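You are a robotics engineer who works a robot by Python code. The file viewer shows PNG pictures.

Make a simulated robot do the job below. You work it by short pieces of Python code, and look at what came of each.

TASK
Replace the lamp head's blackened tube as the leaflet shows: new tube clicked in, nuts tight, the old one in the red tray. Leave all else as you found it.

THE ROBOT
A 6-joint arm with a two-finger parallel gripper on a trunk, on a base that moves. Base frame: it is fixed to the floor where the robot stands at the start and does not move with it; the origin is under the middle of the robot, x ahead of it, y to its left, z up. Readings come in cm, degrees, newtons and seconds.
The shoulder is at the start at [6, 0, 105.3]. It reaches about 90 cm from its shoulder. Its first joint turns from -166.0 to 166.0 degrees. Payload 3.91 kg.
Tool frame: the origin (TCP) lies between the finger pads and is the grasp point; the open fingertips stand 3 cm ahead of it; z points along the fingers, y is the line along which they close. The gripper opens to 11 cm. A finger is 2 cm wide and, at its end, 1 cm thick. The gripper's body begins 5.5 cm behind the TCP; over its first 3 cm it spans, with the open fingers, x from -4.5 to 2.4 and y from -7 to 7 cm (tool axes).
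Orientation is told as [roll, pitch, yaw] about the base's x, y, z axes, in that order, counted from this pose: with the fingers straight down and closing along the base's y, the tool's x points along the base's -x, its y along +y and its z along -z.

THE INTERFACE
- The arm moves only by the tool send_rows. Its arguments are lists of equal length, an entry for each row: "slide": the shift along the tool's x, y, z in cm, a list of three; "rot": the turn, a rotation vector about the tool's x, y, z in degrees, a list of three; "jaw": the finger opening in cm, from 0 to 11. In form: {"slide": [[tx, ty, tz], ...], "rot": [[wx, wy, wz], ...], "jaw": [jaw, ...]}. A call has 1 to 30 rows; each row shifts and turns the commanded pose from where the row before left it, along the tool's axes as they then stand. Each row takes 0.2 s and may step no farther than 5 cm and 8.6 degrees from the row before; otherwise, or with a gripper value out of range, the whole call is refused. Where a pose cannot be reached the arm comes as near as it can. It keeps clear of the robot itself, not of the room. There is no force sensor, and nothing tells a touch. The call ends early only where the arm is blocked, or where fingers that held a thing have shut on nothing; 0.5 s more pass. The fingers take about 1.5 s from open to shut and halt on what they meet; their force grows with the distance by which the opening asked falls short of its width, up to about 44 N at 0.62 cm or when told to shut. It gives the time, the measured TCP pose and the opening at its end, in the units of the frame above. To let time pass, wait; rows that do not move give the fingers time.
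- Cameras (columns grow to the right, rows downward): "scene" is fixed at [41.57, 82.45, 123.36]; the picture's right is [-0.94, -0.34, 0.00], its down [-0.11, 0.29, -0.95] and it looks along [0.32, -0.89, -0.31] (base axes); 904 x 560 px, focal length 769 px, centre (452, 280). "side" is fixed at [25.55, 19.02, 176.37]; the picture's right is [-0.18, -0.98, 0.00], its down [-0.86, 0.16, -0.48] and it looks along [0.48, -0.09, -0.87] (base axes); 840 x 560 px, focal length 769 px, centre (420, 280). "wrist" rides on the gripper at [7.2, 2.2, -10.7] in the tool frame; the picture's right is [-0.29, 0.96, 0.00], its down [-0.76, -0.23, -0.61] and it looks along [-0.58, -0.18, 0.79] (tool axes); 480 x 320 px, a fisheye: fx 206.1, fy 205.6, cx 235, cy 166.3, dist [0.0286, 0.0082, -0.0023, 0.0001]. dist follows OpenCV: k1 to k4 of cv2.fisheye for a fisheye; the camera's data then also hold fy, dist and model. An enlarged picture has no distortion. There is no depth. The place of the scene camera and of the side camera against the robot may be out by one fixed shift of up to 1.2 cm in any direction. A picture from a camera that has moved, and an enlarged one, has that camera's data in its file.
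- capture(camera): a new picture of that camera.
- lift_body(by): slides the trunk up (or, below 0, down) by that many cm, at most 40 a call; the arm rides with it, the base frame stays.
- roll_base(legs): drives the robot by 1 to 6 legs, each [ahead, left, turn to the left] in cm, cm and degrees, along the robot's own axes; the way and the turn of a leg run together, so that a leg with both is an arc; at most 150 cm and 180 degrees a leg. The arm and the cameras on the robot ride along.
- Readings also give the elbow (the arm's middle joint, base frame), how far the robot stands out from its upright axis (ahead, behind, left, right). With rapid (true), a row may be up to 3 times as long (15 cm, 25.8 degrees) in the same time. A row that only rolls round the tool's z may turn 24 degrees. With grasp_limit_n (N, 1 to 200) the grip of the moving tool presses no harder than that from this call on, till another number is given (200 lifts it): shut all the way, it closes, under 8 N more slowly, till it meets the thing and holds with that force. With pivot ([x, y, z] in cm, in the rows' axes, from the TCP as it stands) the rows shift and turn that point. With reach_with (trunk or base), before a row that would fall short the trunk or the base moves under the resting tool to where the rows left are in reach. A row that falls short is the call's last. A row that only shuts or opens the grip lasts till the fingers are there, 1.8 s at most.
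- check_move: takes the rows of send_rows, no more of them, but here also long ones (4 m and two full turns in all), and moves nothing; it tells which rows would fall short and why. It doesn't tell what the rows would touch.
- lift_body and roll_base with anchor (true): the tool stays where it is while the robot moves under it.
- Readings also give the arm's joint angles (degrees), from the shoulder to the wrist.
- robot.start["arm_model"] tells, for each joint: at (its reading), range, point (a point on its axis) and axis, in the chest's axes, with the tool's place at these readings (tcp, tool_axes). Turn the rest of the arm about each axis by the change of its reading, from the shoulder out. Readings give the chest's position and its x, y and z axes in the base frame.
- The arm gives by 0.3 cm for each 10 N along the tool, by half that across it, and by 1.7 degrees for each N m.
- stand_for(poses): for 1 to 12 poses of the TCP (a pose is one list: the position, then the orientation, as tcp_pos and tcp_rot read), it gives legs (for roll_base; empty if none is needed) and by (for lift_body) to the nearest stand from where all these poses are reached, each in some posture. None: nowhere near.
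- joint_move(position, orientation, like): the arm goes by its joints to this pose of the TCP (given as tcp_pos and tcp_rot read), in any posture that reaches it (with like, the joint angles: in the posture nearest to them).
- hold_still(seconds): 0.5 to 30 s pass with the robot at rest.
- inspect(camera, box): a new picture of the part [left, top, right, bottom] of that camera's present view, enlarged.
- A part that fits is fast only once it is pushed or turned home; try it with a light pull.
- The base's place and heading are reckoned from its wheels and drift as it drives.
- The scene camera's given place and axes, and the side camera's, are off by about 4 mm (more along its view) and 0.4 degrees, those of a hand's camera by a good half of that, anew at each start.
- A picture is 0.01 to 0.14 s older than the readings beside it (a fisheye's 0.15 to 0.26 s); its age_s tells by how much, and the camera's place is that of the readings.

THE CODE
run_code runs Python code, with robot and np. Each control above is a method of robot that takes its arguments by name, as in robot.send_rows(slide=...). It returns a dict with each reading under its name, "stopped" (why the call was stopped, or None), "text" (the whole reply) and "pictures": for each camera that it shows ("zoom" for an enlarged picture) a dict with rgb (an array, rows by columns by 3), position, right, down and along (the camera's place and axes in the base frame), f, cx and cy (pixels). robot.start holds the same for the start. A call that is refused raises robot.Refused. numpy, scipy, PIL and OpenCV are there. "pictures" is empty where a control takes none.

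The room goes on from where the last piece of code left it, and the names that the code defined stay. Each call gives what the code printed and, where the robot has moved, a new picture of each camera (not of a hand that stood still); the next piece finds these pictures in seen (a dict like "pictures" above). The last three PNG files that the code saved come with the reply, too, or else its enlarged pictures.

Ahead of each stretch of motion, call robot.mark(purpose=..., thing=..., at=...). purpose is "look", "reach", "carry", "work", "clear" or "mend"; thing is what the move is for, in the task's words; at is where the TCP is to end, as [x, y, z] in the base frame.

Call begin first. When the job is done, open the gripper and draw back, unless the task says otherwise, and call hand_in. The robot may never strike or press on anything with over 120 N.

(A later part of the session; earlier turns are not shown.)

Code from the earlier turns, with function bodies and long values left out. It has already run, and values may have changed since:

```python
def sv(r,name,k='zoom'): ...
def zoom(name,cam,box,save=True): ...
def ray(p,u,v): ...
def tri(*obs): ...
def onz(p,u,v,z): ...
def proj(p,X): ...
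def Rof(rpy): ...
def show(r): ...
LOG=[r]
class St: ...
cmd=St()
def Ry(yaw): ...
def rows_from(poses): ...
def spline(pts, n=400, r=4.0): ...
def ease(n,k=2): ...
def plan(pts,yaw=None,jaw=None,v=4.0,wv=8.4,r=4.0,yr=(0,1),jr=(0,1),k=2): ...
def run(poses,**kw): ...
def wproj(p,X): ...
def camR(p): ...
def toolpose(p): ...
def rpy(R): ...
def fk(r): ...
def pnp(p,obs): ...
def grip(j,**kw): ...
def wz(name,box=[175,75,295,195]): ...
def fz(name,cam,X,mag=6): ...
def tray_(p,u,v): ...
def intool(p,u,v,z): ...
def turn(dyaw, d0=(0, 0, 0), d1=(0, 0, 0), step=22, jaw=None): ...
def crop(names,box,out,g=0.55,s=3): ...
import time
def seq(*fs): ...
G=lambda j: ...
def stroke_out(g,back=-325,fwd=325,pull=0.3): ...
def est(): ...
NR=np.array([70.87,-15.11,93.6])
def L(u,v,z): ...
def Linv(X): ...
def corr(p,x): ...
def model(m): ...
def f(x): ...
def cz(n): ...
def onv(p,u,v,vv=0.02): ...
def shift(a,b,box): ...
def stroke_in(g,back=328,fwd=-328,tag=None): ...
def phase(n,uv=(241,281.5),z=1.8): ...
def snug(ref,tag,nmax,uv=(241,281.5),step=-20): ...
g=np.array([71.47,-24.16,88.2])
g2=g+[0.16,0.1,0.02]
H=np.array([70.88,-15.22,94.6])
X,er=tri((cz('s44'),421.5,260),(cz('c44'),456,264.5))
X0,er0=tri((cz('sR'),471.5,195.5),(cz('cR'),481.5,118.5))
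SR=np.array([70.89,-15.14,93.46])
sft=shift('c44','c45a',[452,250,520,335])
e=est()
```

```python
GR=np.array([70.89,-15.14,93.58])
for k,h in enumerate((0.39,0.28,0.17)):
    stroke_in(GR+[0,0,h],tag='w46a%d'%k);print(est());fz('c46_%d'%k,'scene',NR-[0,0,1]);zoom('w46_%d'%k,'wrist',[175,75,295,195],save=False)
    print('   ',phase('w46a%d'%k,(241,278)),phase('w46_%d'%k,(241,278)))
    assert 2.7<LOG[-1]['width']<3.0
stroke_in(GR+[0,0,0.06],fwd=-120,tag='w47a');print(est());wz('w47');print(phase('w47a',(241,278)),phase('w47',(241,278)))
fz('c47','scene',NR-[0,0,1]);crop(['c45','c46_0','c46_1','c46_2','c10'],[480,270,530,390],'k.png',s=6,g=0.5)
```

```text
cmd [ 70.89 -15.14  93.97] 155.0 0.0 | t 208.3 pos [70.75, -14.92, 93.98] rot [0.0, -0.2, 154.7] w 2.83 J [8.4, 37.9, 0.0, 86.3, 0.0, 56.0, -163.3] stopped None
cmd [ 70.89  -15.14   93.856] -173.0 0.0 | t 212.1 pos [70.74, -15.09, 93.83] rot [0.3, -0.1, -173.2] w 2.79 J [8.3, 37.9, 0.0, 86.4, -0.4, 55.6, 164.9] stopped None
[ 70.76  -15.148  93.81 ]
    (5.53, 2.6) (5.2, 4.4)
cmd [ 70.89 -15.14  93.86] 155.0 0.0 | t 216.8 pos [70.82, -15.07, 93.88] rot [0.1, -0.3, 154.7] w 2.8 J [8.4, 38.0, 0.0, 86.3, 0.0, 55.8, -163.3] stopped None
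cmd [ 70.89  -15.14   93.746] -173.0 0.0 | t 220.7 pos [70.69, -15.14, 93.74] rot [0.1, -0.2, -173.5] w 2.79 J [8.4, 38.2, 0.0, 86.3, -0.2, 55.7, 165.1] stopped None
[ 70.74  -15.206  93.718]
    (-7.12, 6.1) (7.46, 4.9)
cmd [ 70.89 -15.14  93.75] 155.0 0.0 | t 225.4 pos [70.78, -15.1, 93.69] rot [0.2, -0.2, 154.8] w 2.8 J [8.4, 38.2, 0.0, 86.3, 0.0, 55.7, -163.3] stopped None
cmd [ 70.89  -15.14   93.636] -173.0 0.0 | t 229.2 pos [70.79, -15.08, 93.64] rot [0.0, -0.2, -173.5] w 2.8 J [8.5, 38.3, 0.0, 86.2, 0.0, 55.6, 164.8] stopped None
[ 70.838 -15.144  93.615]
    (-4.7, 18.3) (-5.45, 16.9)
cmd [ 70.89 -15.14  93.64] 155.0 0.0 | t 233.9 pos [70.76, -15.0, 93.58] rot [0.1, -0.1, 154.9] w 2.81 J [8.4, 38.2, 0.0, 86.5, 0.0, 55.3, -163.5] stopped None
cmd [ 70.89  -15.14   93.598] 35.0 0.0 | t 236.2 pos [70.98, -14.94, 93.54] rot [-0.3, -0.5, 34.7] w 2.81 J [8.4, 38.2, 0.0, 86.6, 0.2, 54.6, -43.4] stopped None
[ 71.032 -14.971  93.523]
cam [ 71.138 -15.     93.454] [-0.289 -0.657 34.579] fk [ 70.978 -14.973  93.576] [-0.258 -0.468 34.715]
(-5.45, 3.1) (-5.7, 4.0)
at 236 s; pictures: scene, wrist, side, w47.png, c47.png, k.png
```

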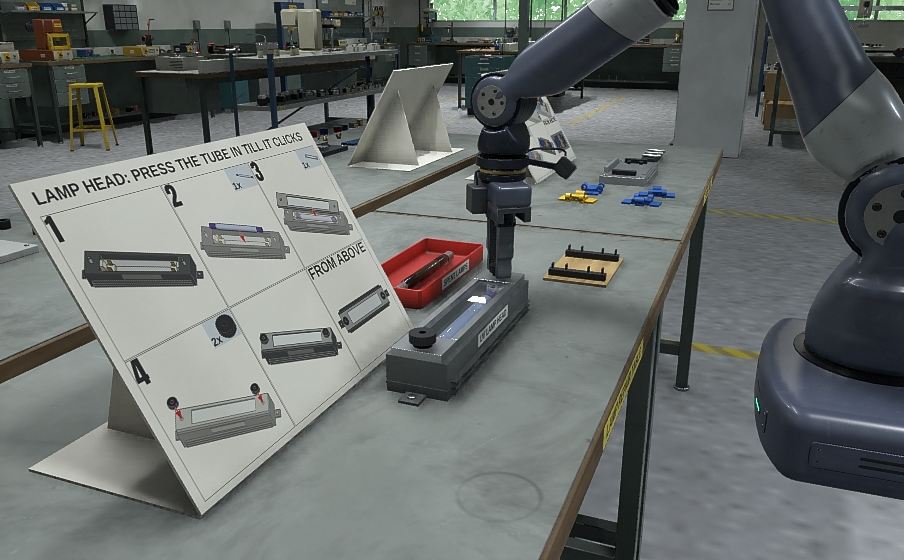

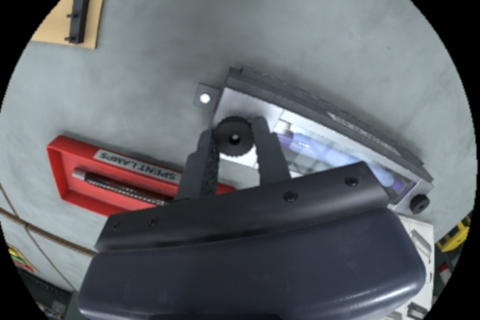

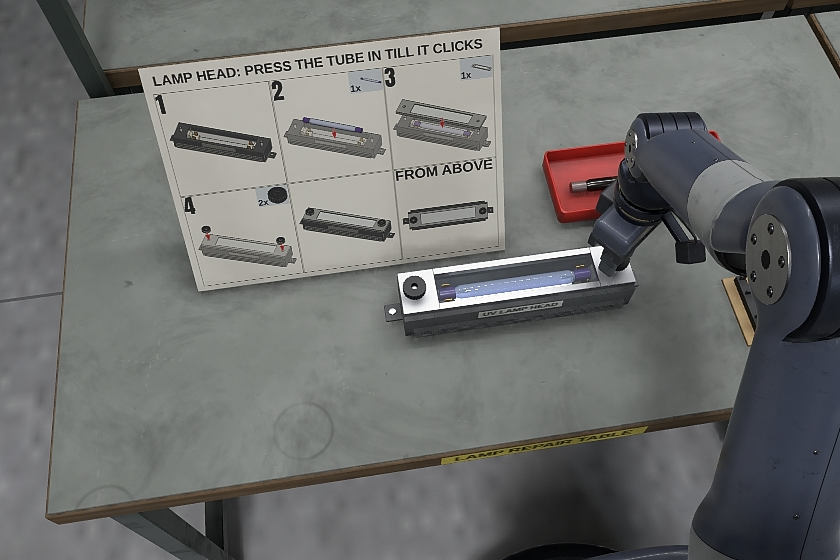

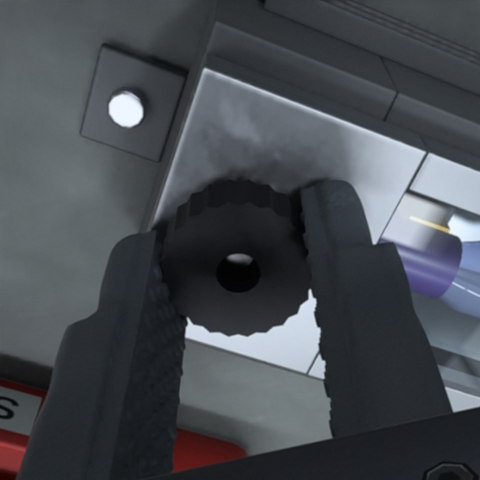

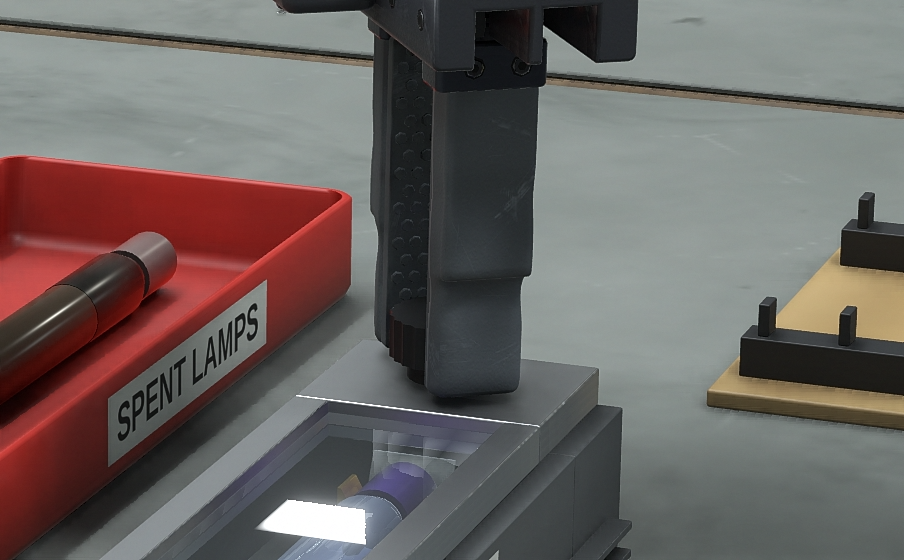

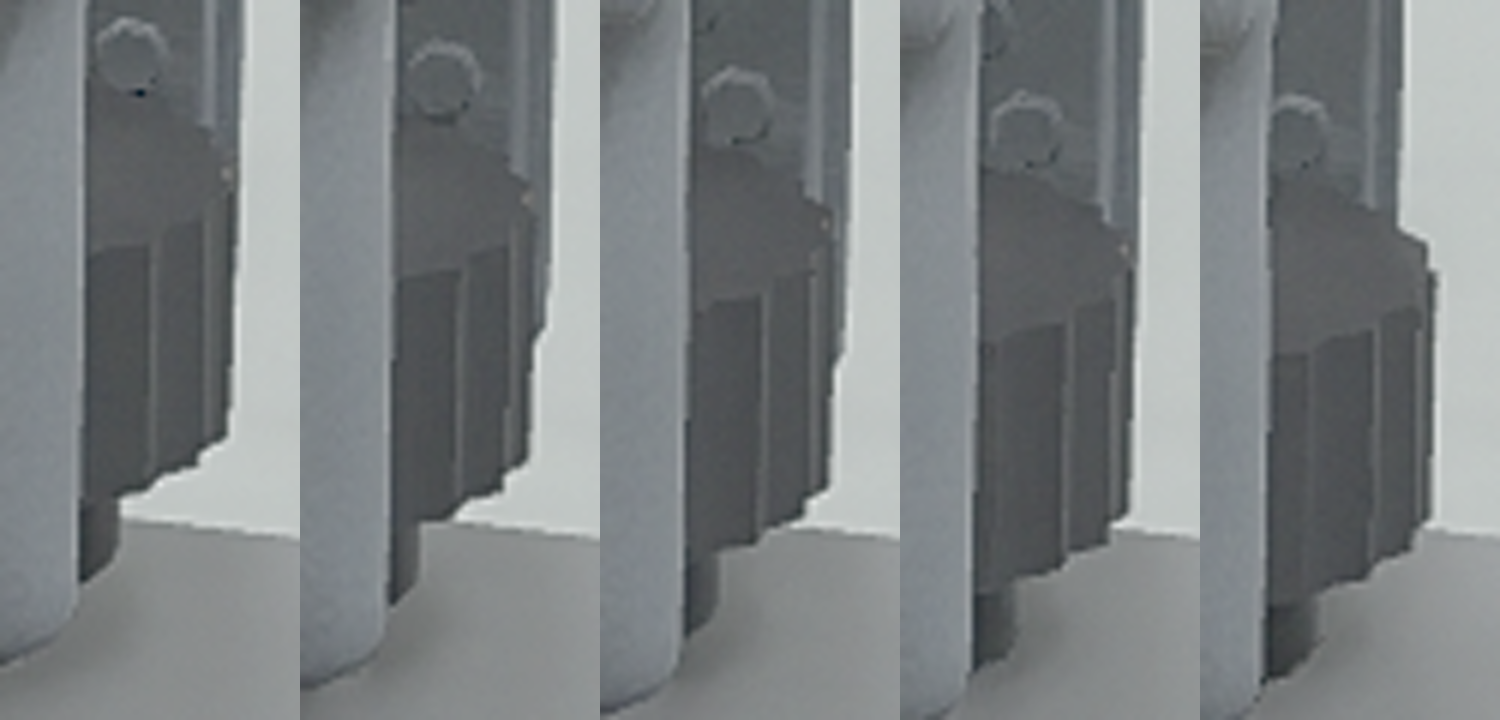

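```python
UV=(238.5,273);print(phase('w47a',UV),phase('w47',UV))
n=snug('w47','w48',5,uv=UV)
fz('c48','scene',NR-[0,0,1]);fz('s48','side',NR-[0,0,1]);crop(['w47',n],[140,160,340,360],'k2.png',s=3)
```

```text
(-2.33, 64.7) (-2.65, 77.6)
cmd [ 70.89  -15.14   93.598] 15.0 0.0 | t 237.2 pos [71.01, -14.99, 93.54] rot [-0.2, -0.5, 14.9] w 2.81 J [8.4, 38.2, 0.0, 86.5, 0.0, 54.6, -23.5] stopped None
   phase (-2.63, 74.2) slip 0.02 lag -0.1
cmd [ 70.89  -15.14   93.598] -5.0 0.0 | t 238.1 pos [70.96, -15.03, 93.6] rot [-0.2, -0.2, -4.6] w 2.86 J [8.3, 38.3, 0.0, 86.5, -0.2, 54.9, -3.9] stopped None
   phase (3.43, 61.0) slip 6.08 lag 0.4
at 238 s; pictures: scene, wrist, side, c48.png, s48.png, k2.png
```

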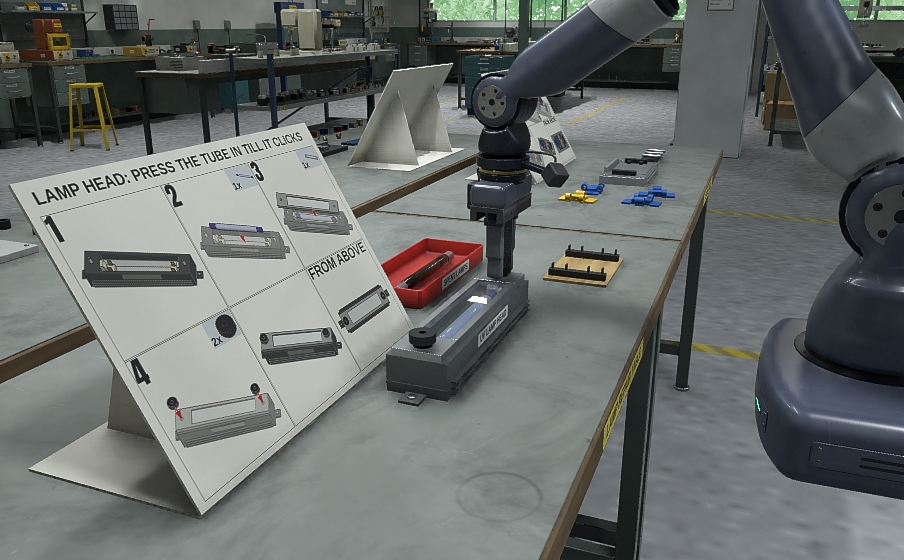

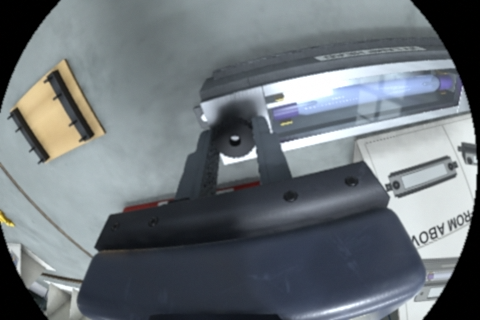

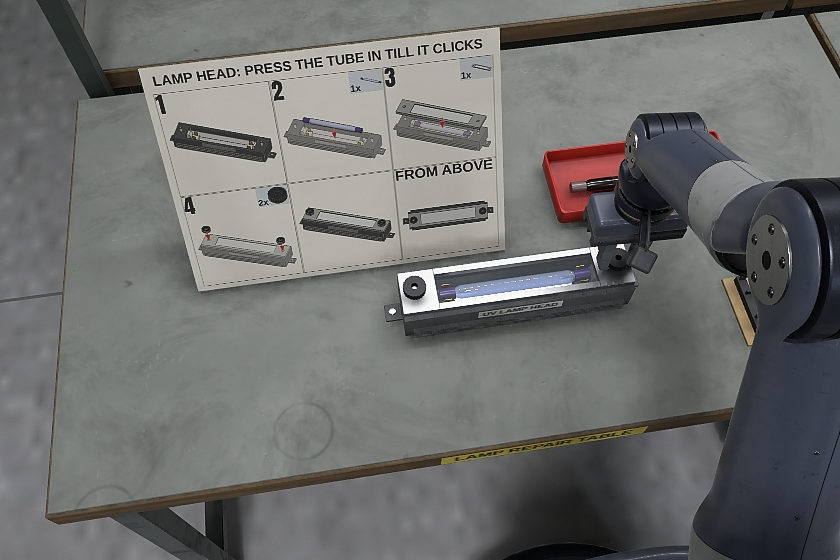

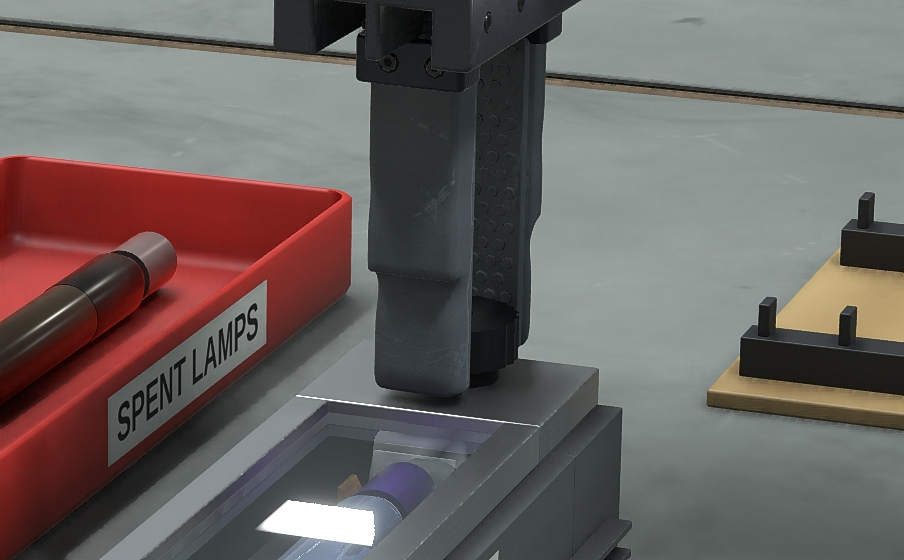

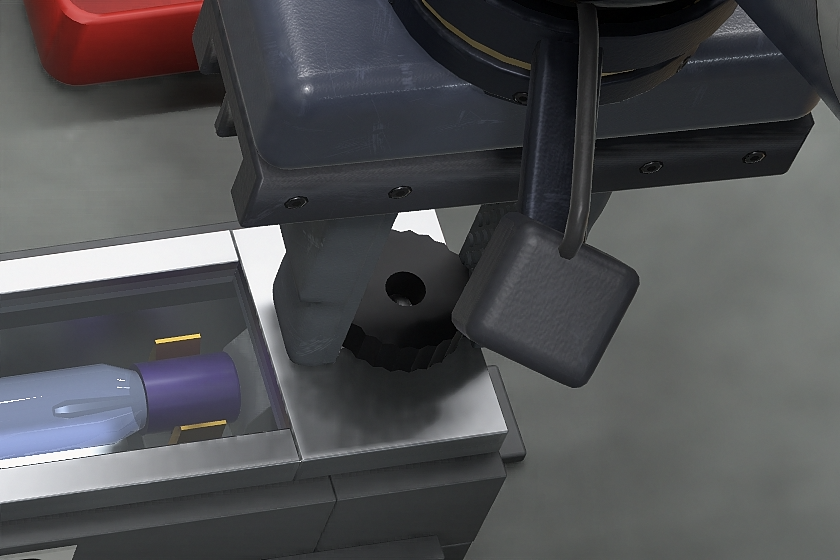

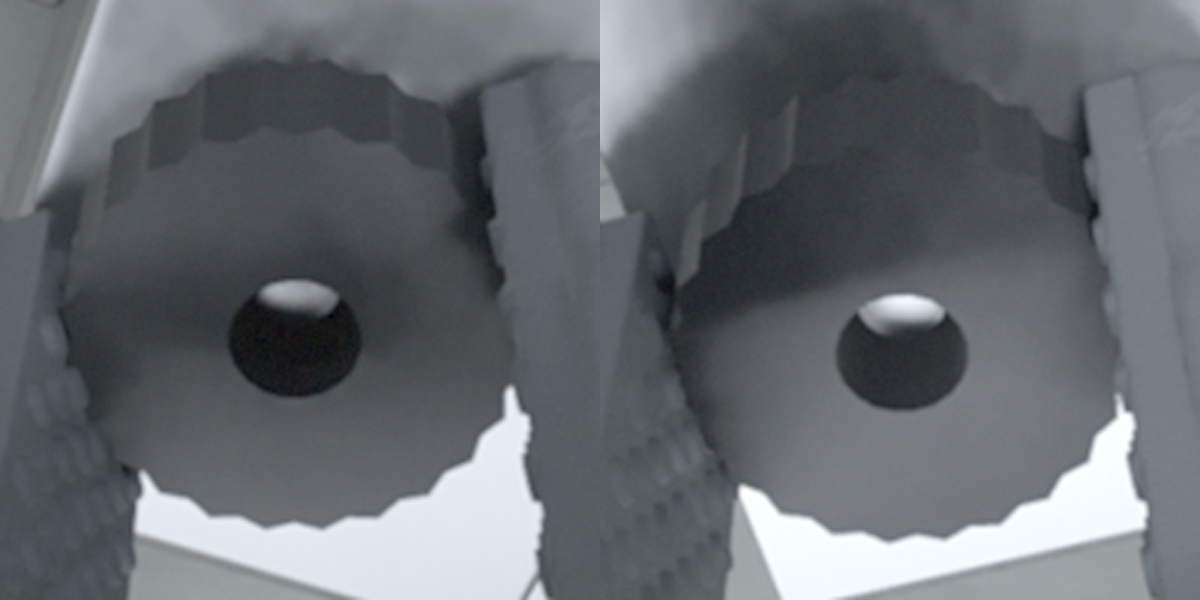

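```python
UV=(240.5,277.5)
run([(cmd.p.copy(),cmd.yaw-6*(i+1),0.0) for i in range(5)]);time.sleep(0.35);zoom('w49','wrist',[175,75,295,195],save=False);fz('c49','scene',NR-[0,0,1])
print(phase('w48_1',UV),phase('w49',UV))
n=snug('w49','w50',1,uv=UV,step=-6)
fz('c50','scene',NR-[0,0,1]);crop(['c10','c48','c49','c50'],[465,280,530,390],'k.png',s=6,g=0.5);crop(['w49',n],[140,160,340,360],'k2.png',s=3)
```

```text
cmd [ 70.89  -15.14   93.598] -35.0 0.0 | t 239.4 pos [70.79, -14.95, 93.59] rot [-0.1, 0.2, -34.3] w 2.82 J [8.4, 38.3, 0.0, 86.4, -0.1, 55.4, 25.8] stopped None
(2.08, 76.4) (2.4, 1.0)
cmd [ 70.89  -15.14   93.598] -41.0 0.0 | t 239.9 pos [70.79, -14.93, 93.59] rot [-0.1, 0.2, -40.1] w 2.88 J [8.4, 38.3, 0.0, 86.3, 0.0, 55.5, 31.7] stopped None
   phase (3.44, 0.6) slip 1.04 lag 0.9
at 240 s; pictures: scene, wrist, side, c50.png, k.png, k2.png
```

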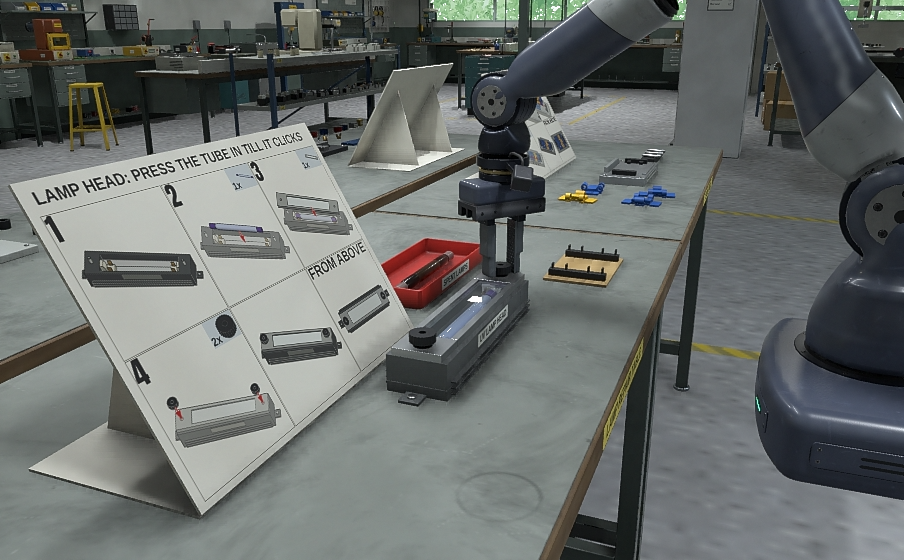

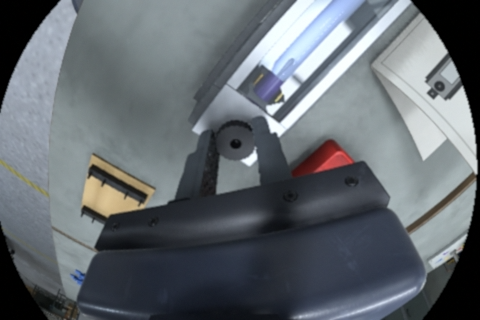

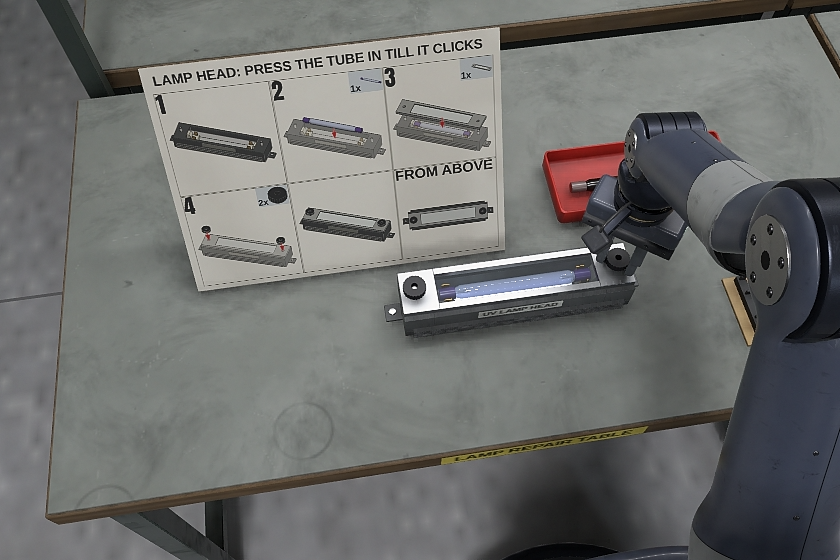

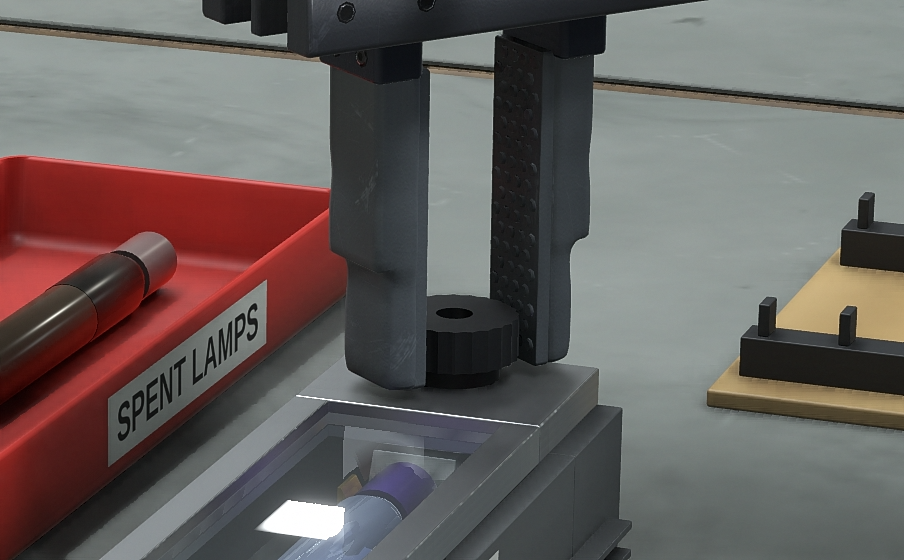

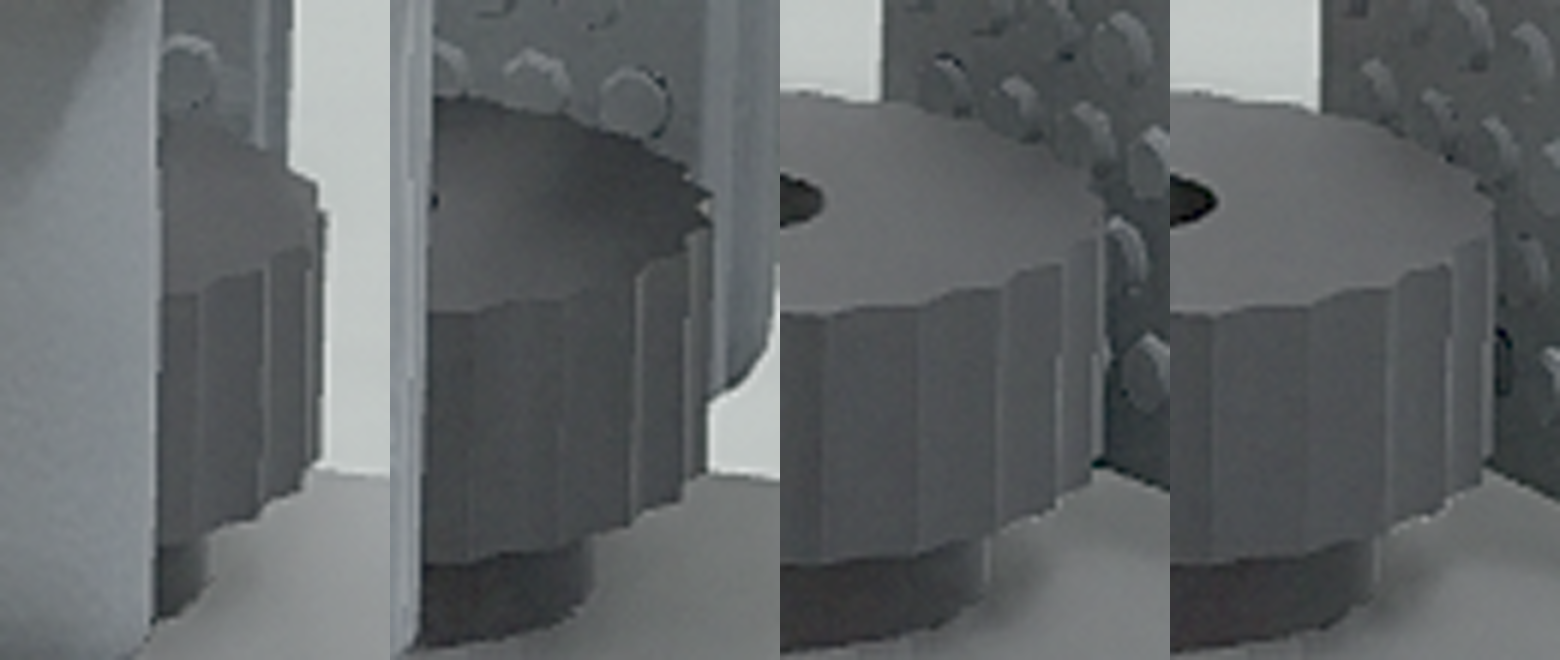

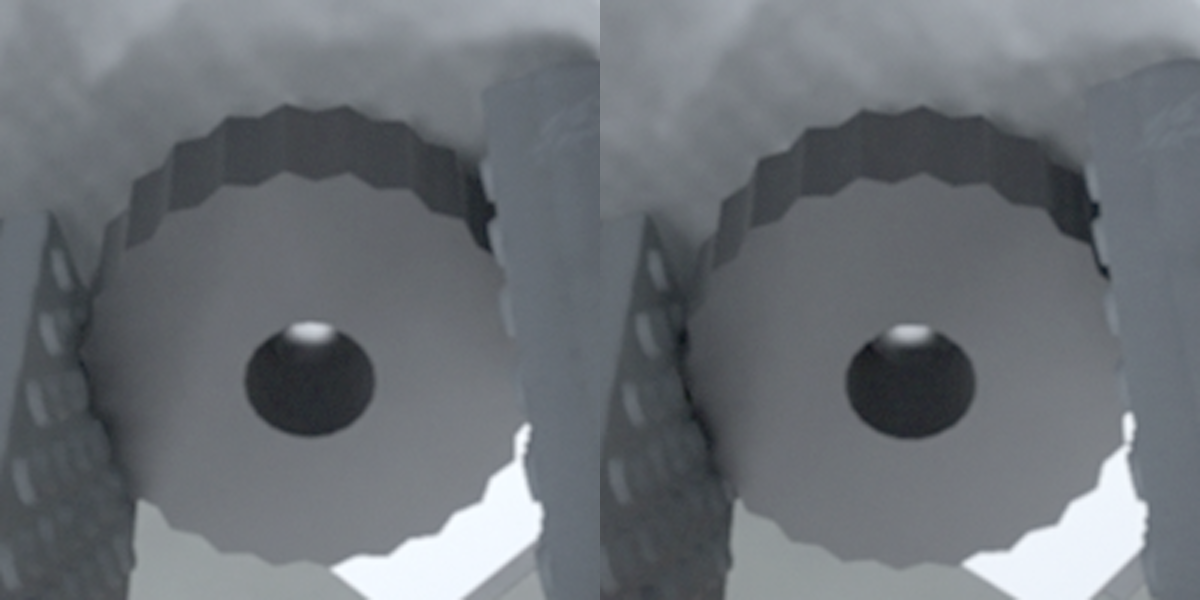

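```python
END=np.array([58.0,-24.0,108.0])
robot.mark(purpose='clear',thing='right nut',at=END.tolist())
grip(4.6)
run(plan([cmd.p+[0,0,7],END],jaw=8.0,v=3.5,r=4,jr=(0.15,1),k=3))
time.sleep(0.5)
zoom('f1','side',[375,200,655,360]);zoom('f2','scene',[370,230,640,420]);zoom('f3','side',[530,105,755,255])
zoom('fR','scene',[420,245,571,338],save=False);zoom('fL','scene',[370,315,521,408],save=False);zoom('fT','scene',[510,215,661,308],save=False)
print('nutR',shift('cR','fR',[450,105,515,135]),'nutL',shift('cL','fL',[275,88,355,122]),'tray',shift('sTr','f3',[40,330,620,450]),'rack',shift('cT','fT',[190,170,440,400]))
```

```text
cmd [ 70.89  -15.14   93.598] -41.0 4.6 | t 240.6 pos [70.76, -14.96, 93.59] rot [-0.1, 0.2, -41.3] w 4.55 J [8.4, 38.3, 0.0, 86.4, 0.0, 55.5, 32.7] stopped None
cmd [ 58. -24. 108.] -41.0 8.0 | t 243.2 pos [57.77, -23.83, 108.03] rot [0.0, 0.2, -41.2] w 7.85 J [25.4, 12.8, 0.0, 94.7, -0.1, 72.7, 15.7] stopped None
nutR (0, 0, 0.99) nutL (0, 0, 0.99) tray (0, 0, 0.94) rack (0, 0, 0.98)
at 243 s; pictures: scene, wrist, side, f1.png, f2.png, f3.png
```

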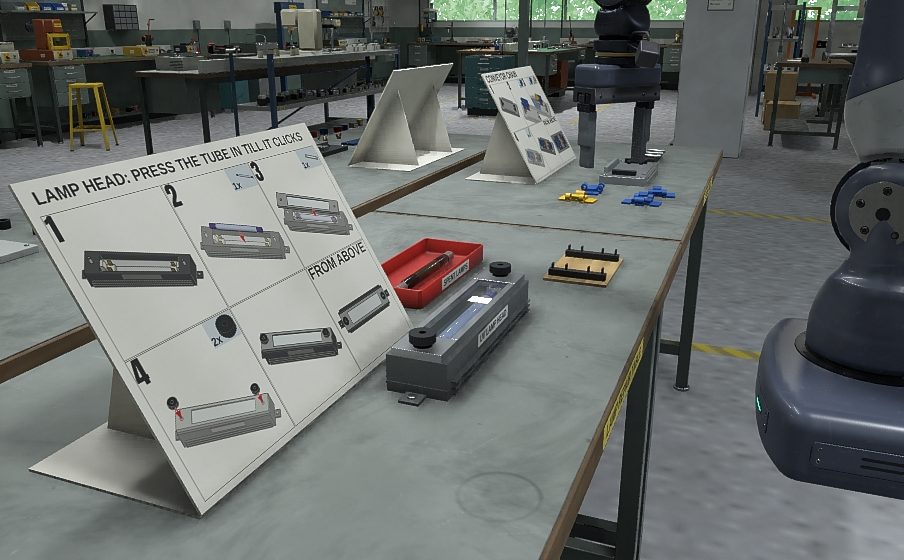

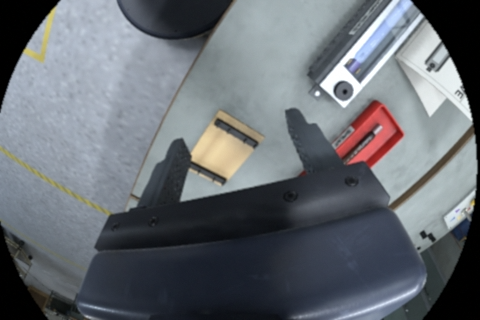

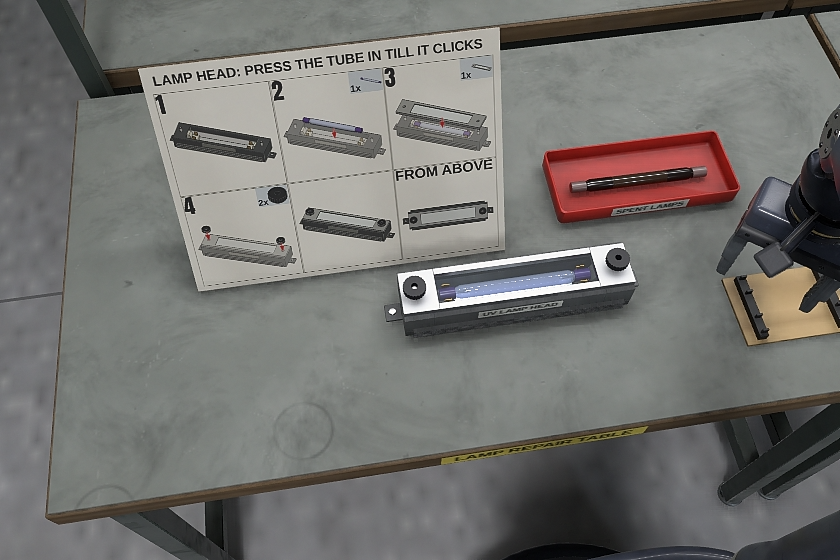

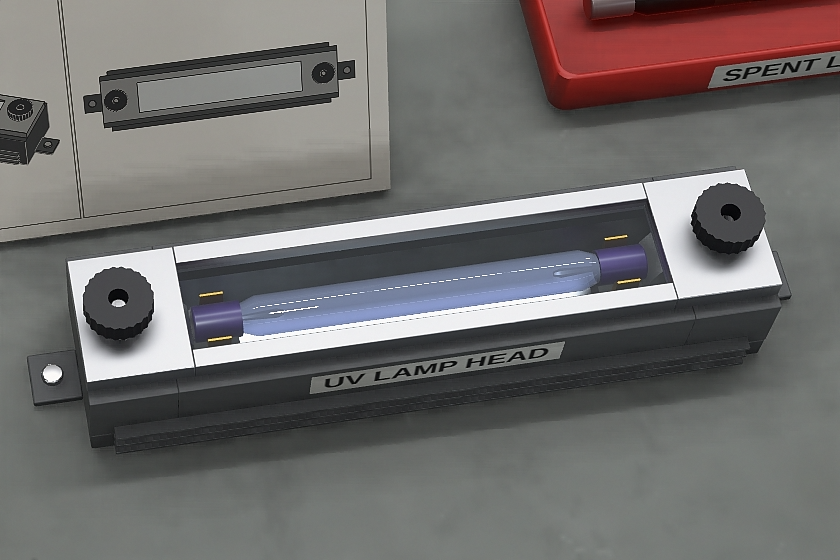

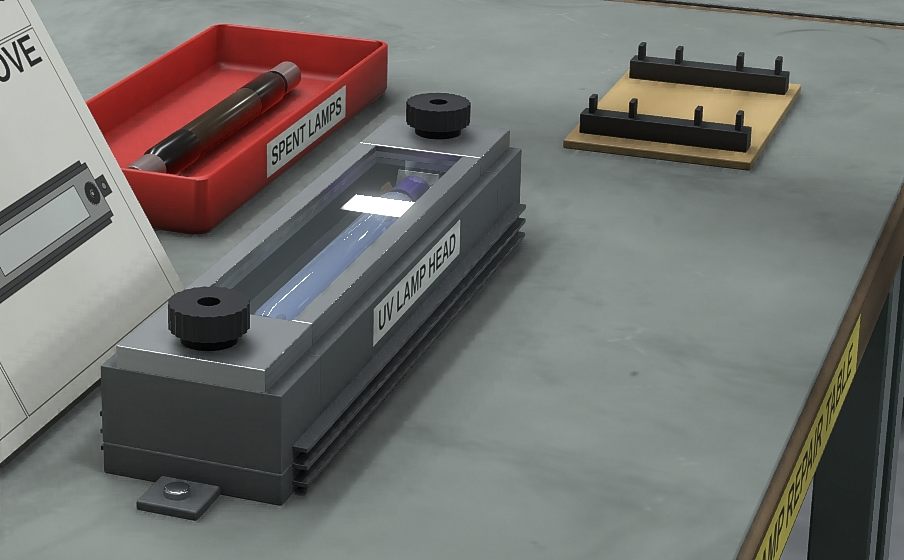

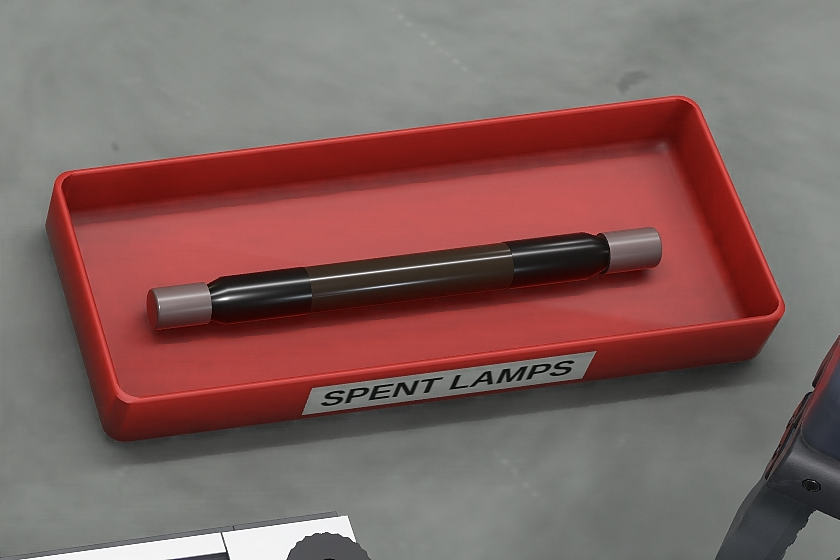

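Request:
hand_in()

```text
Handed in.
```

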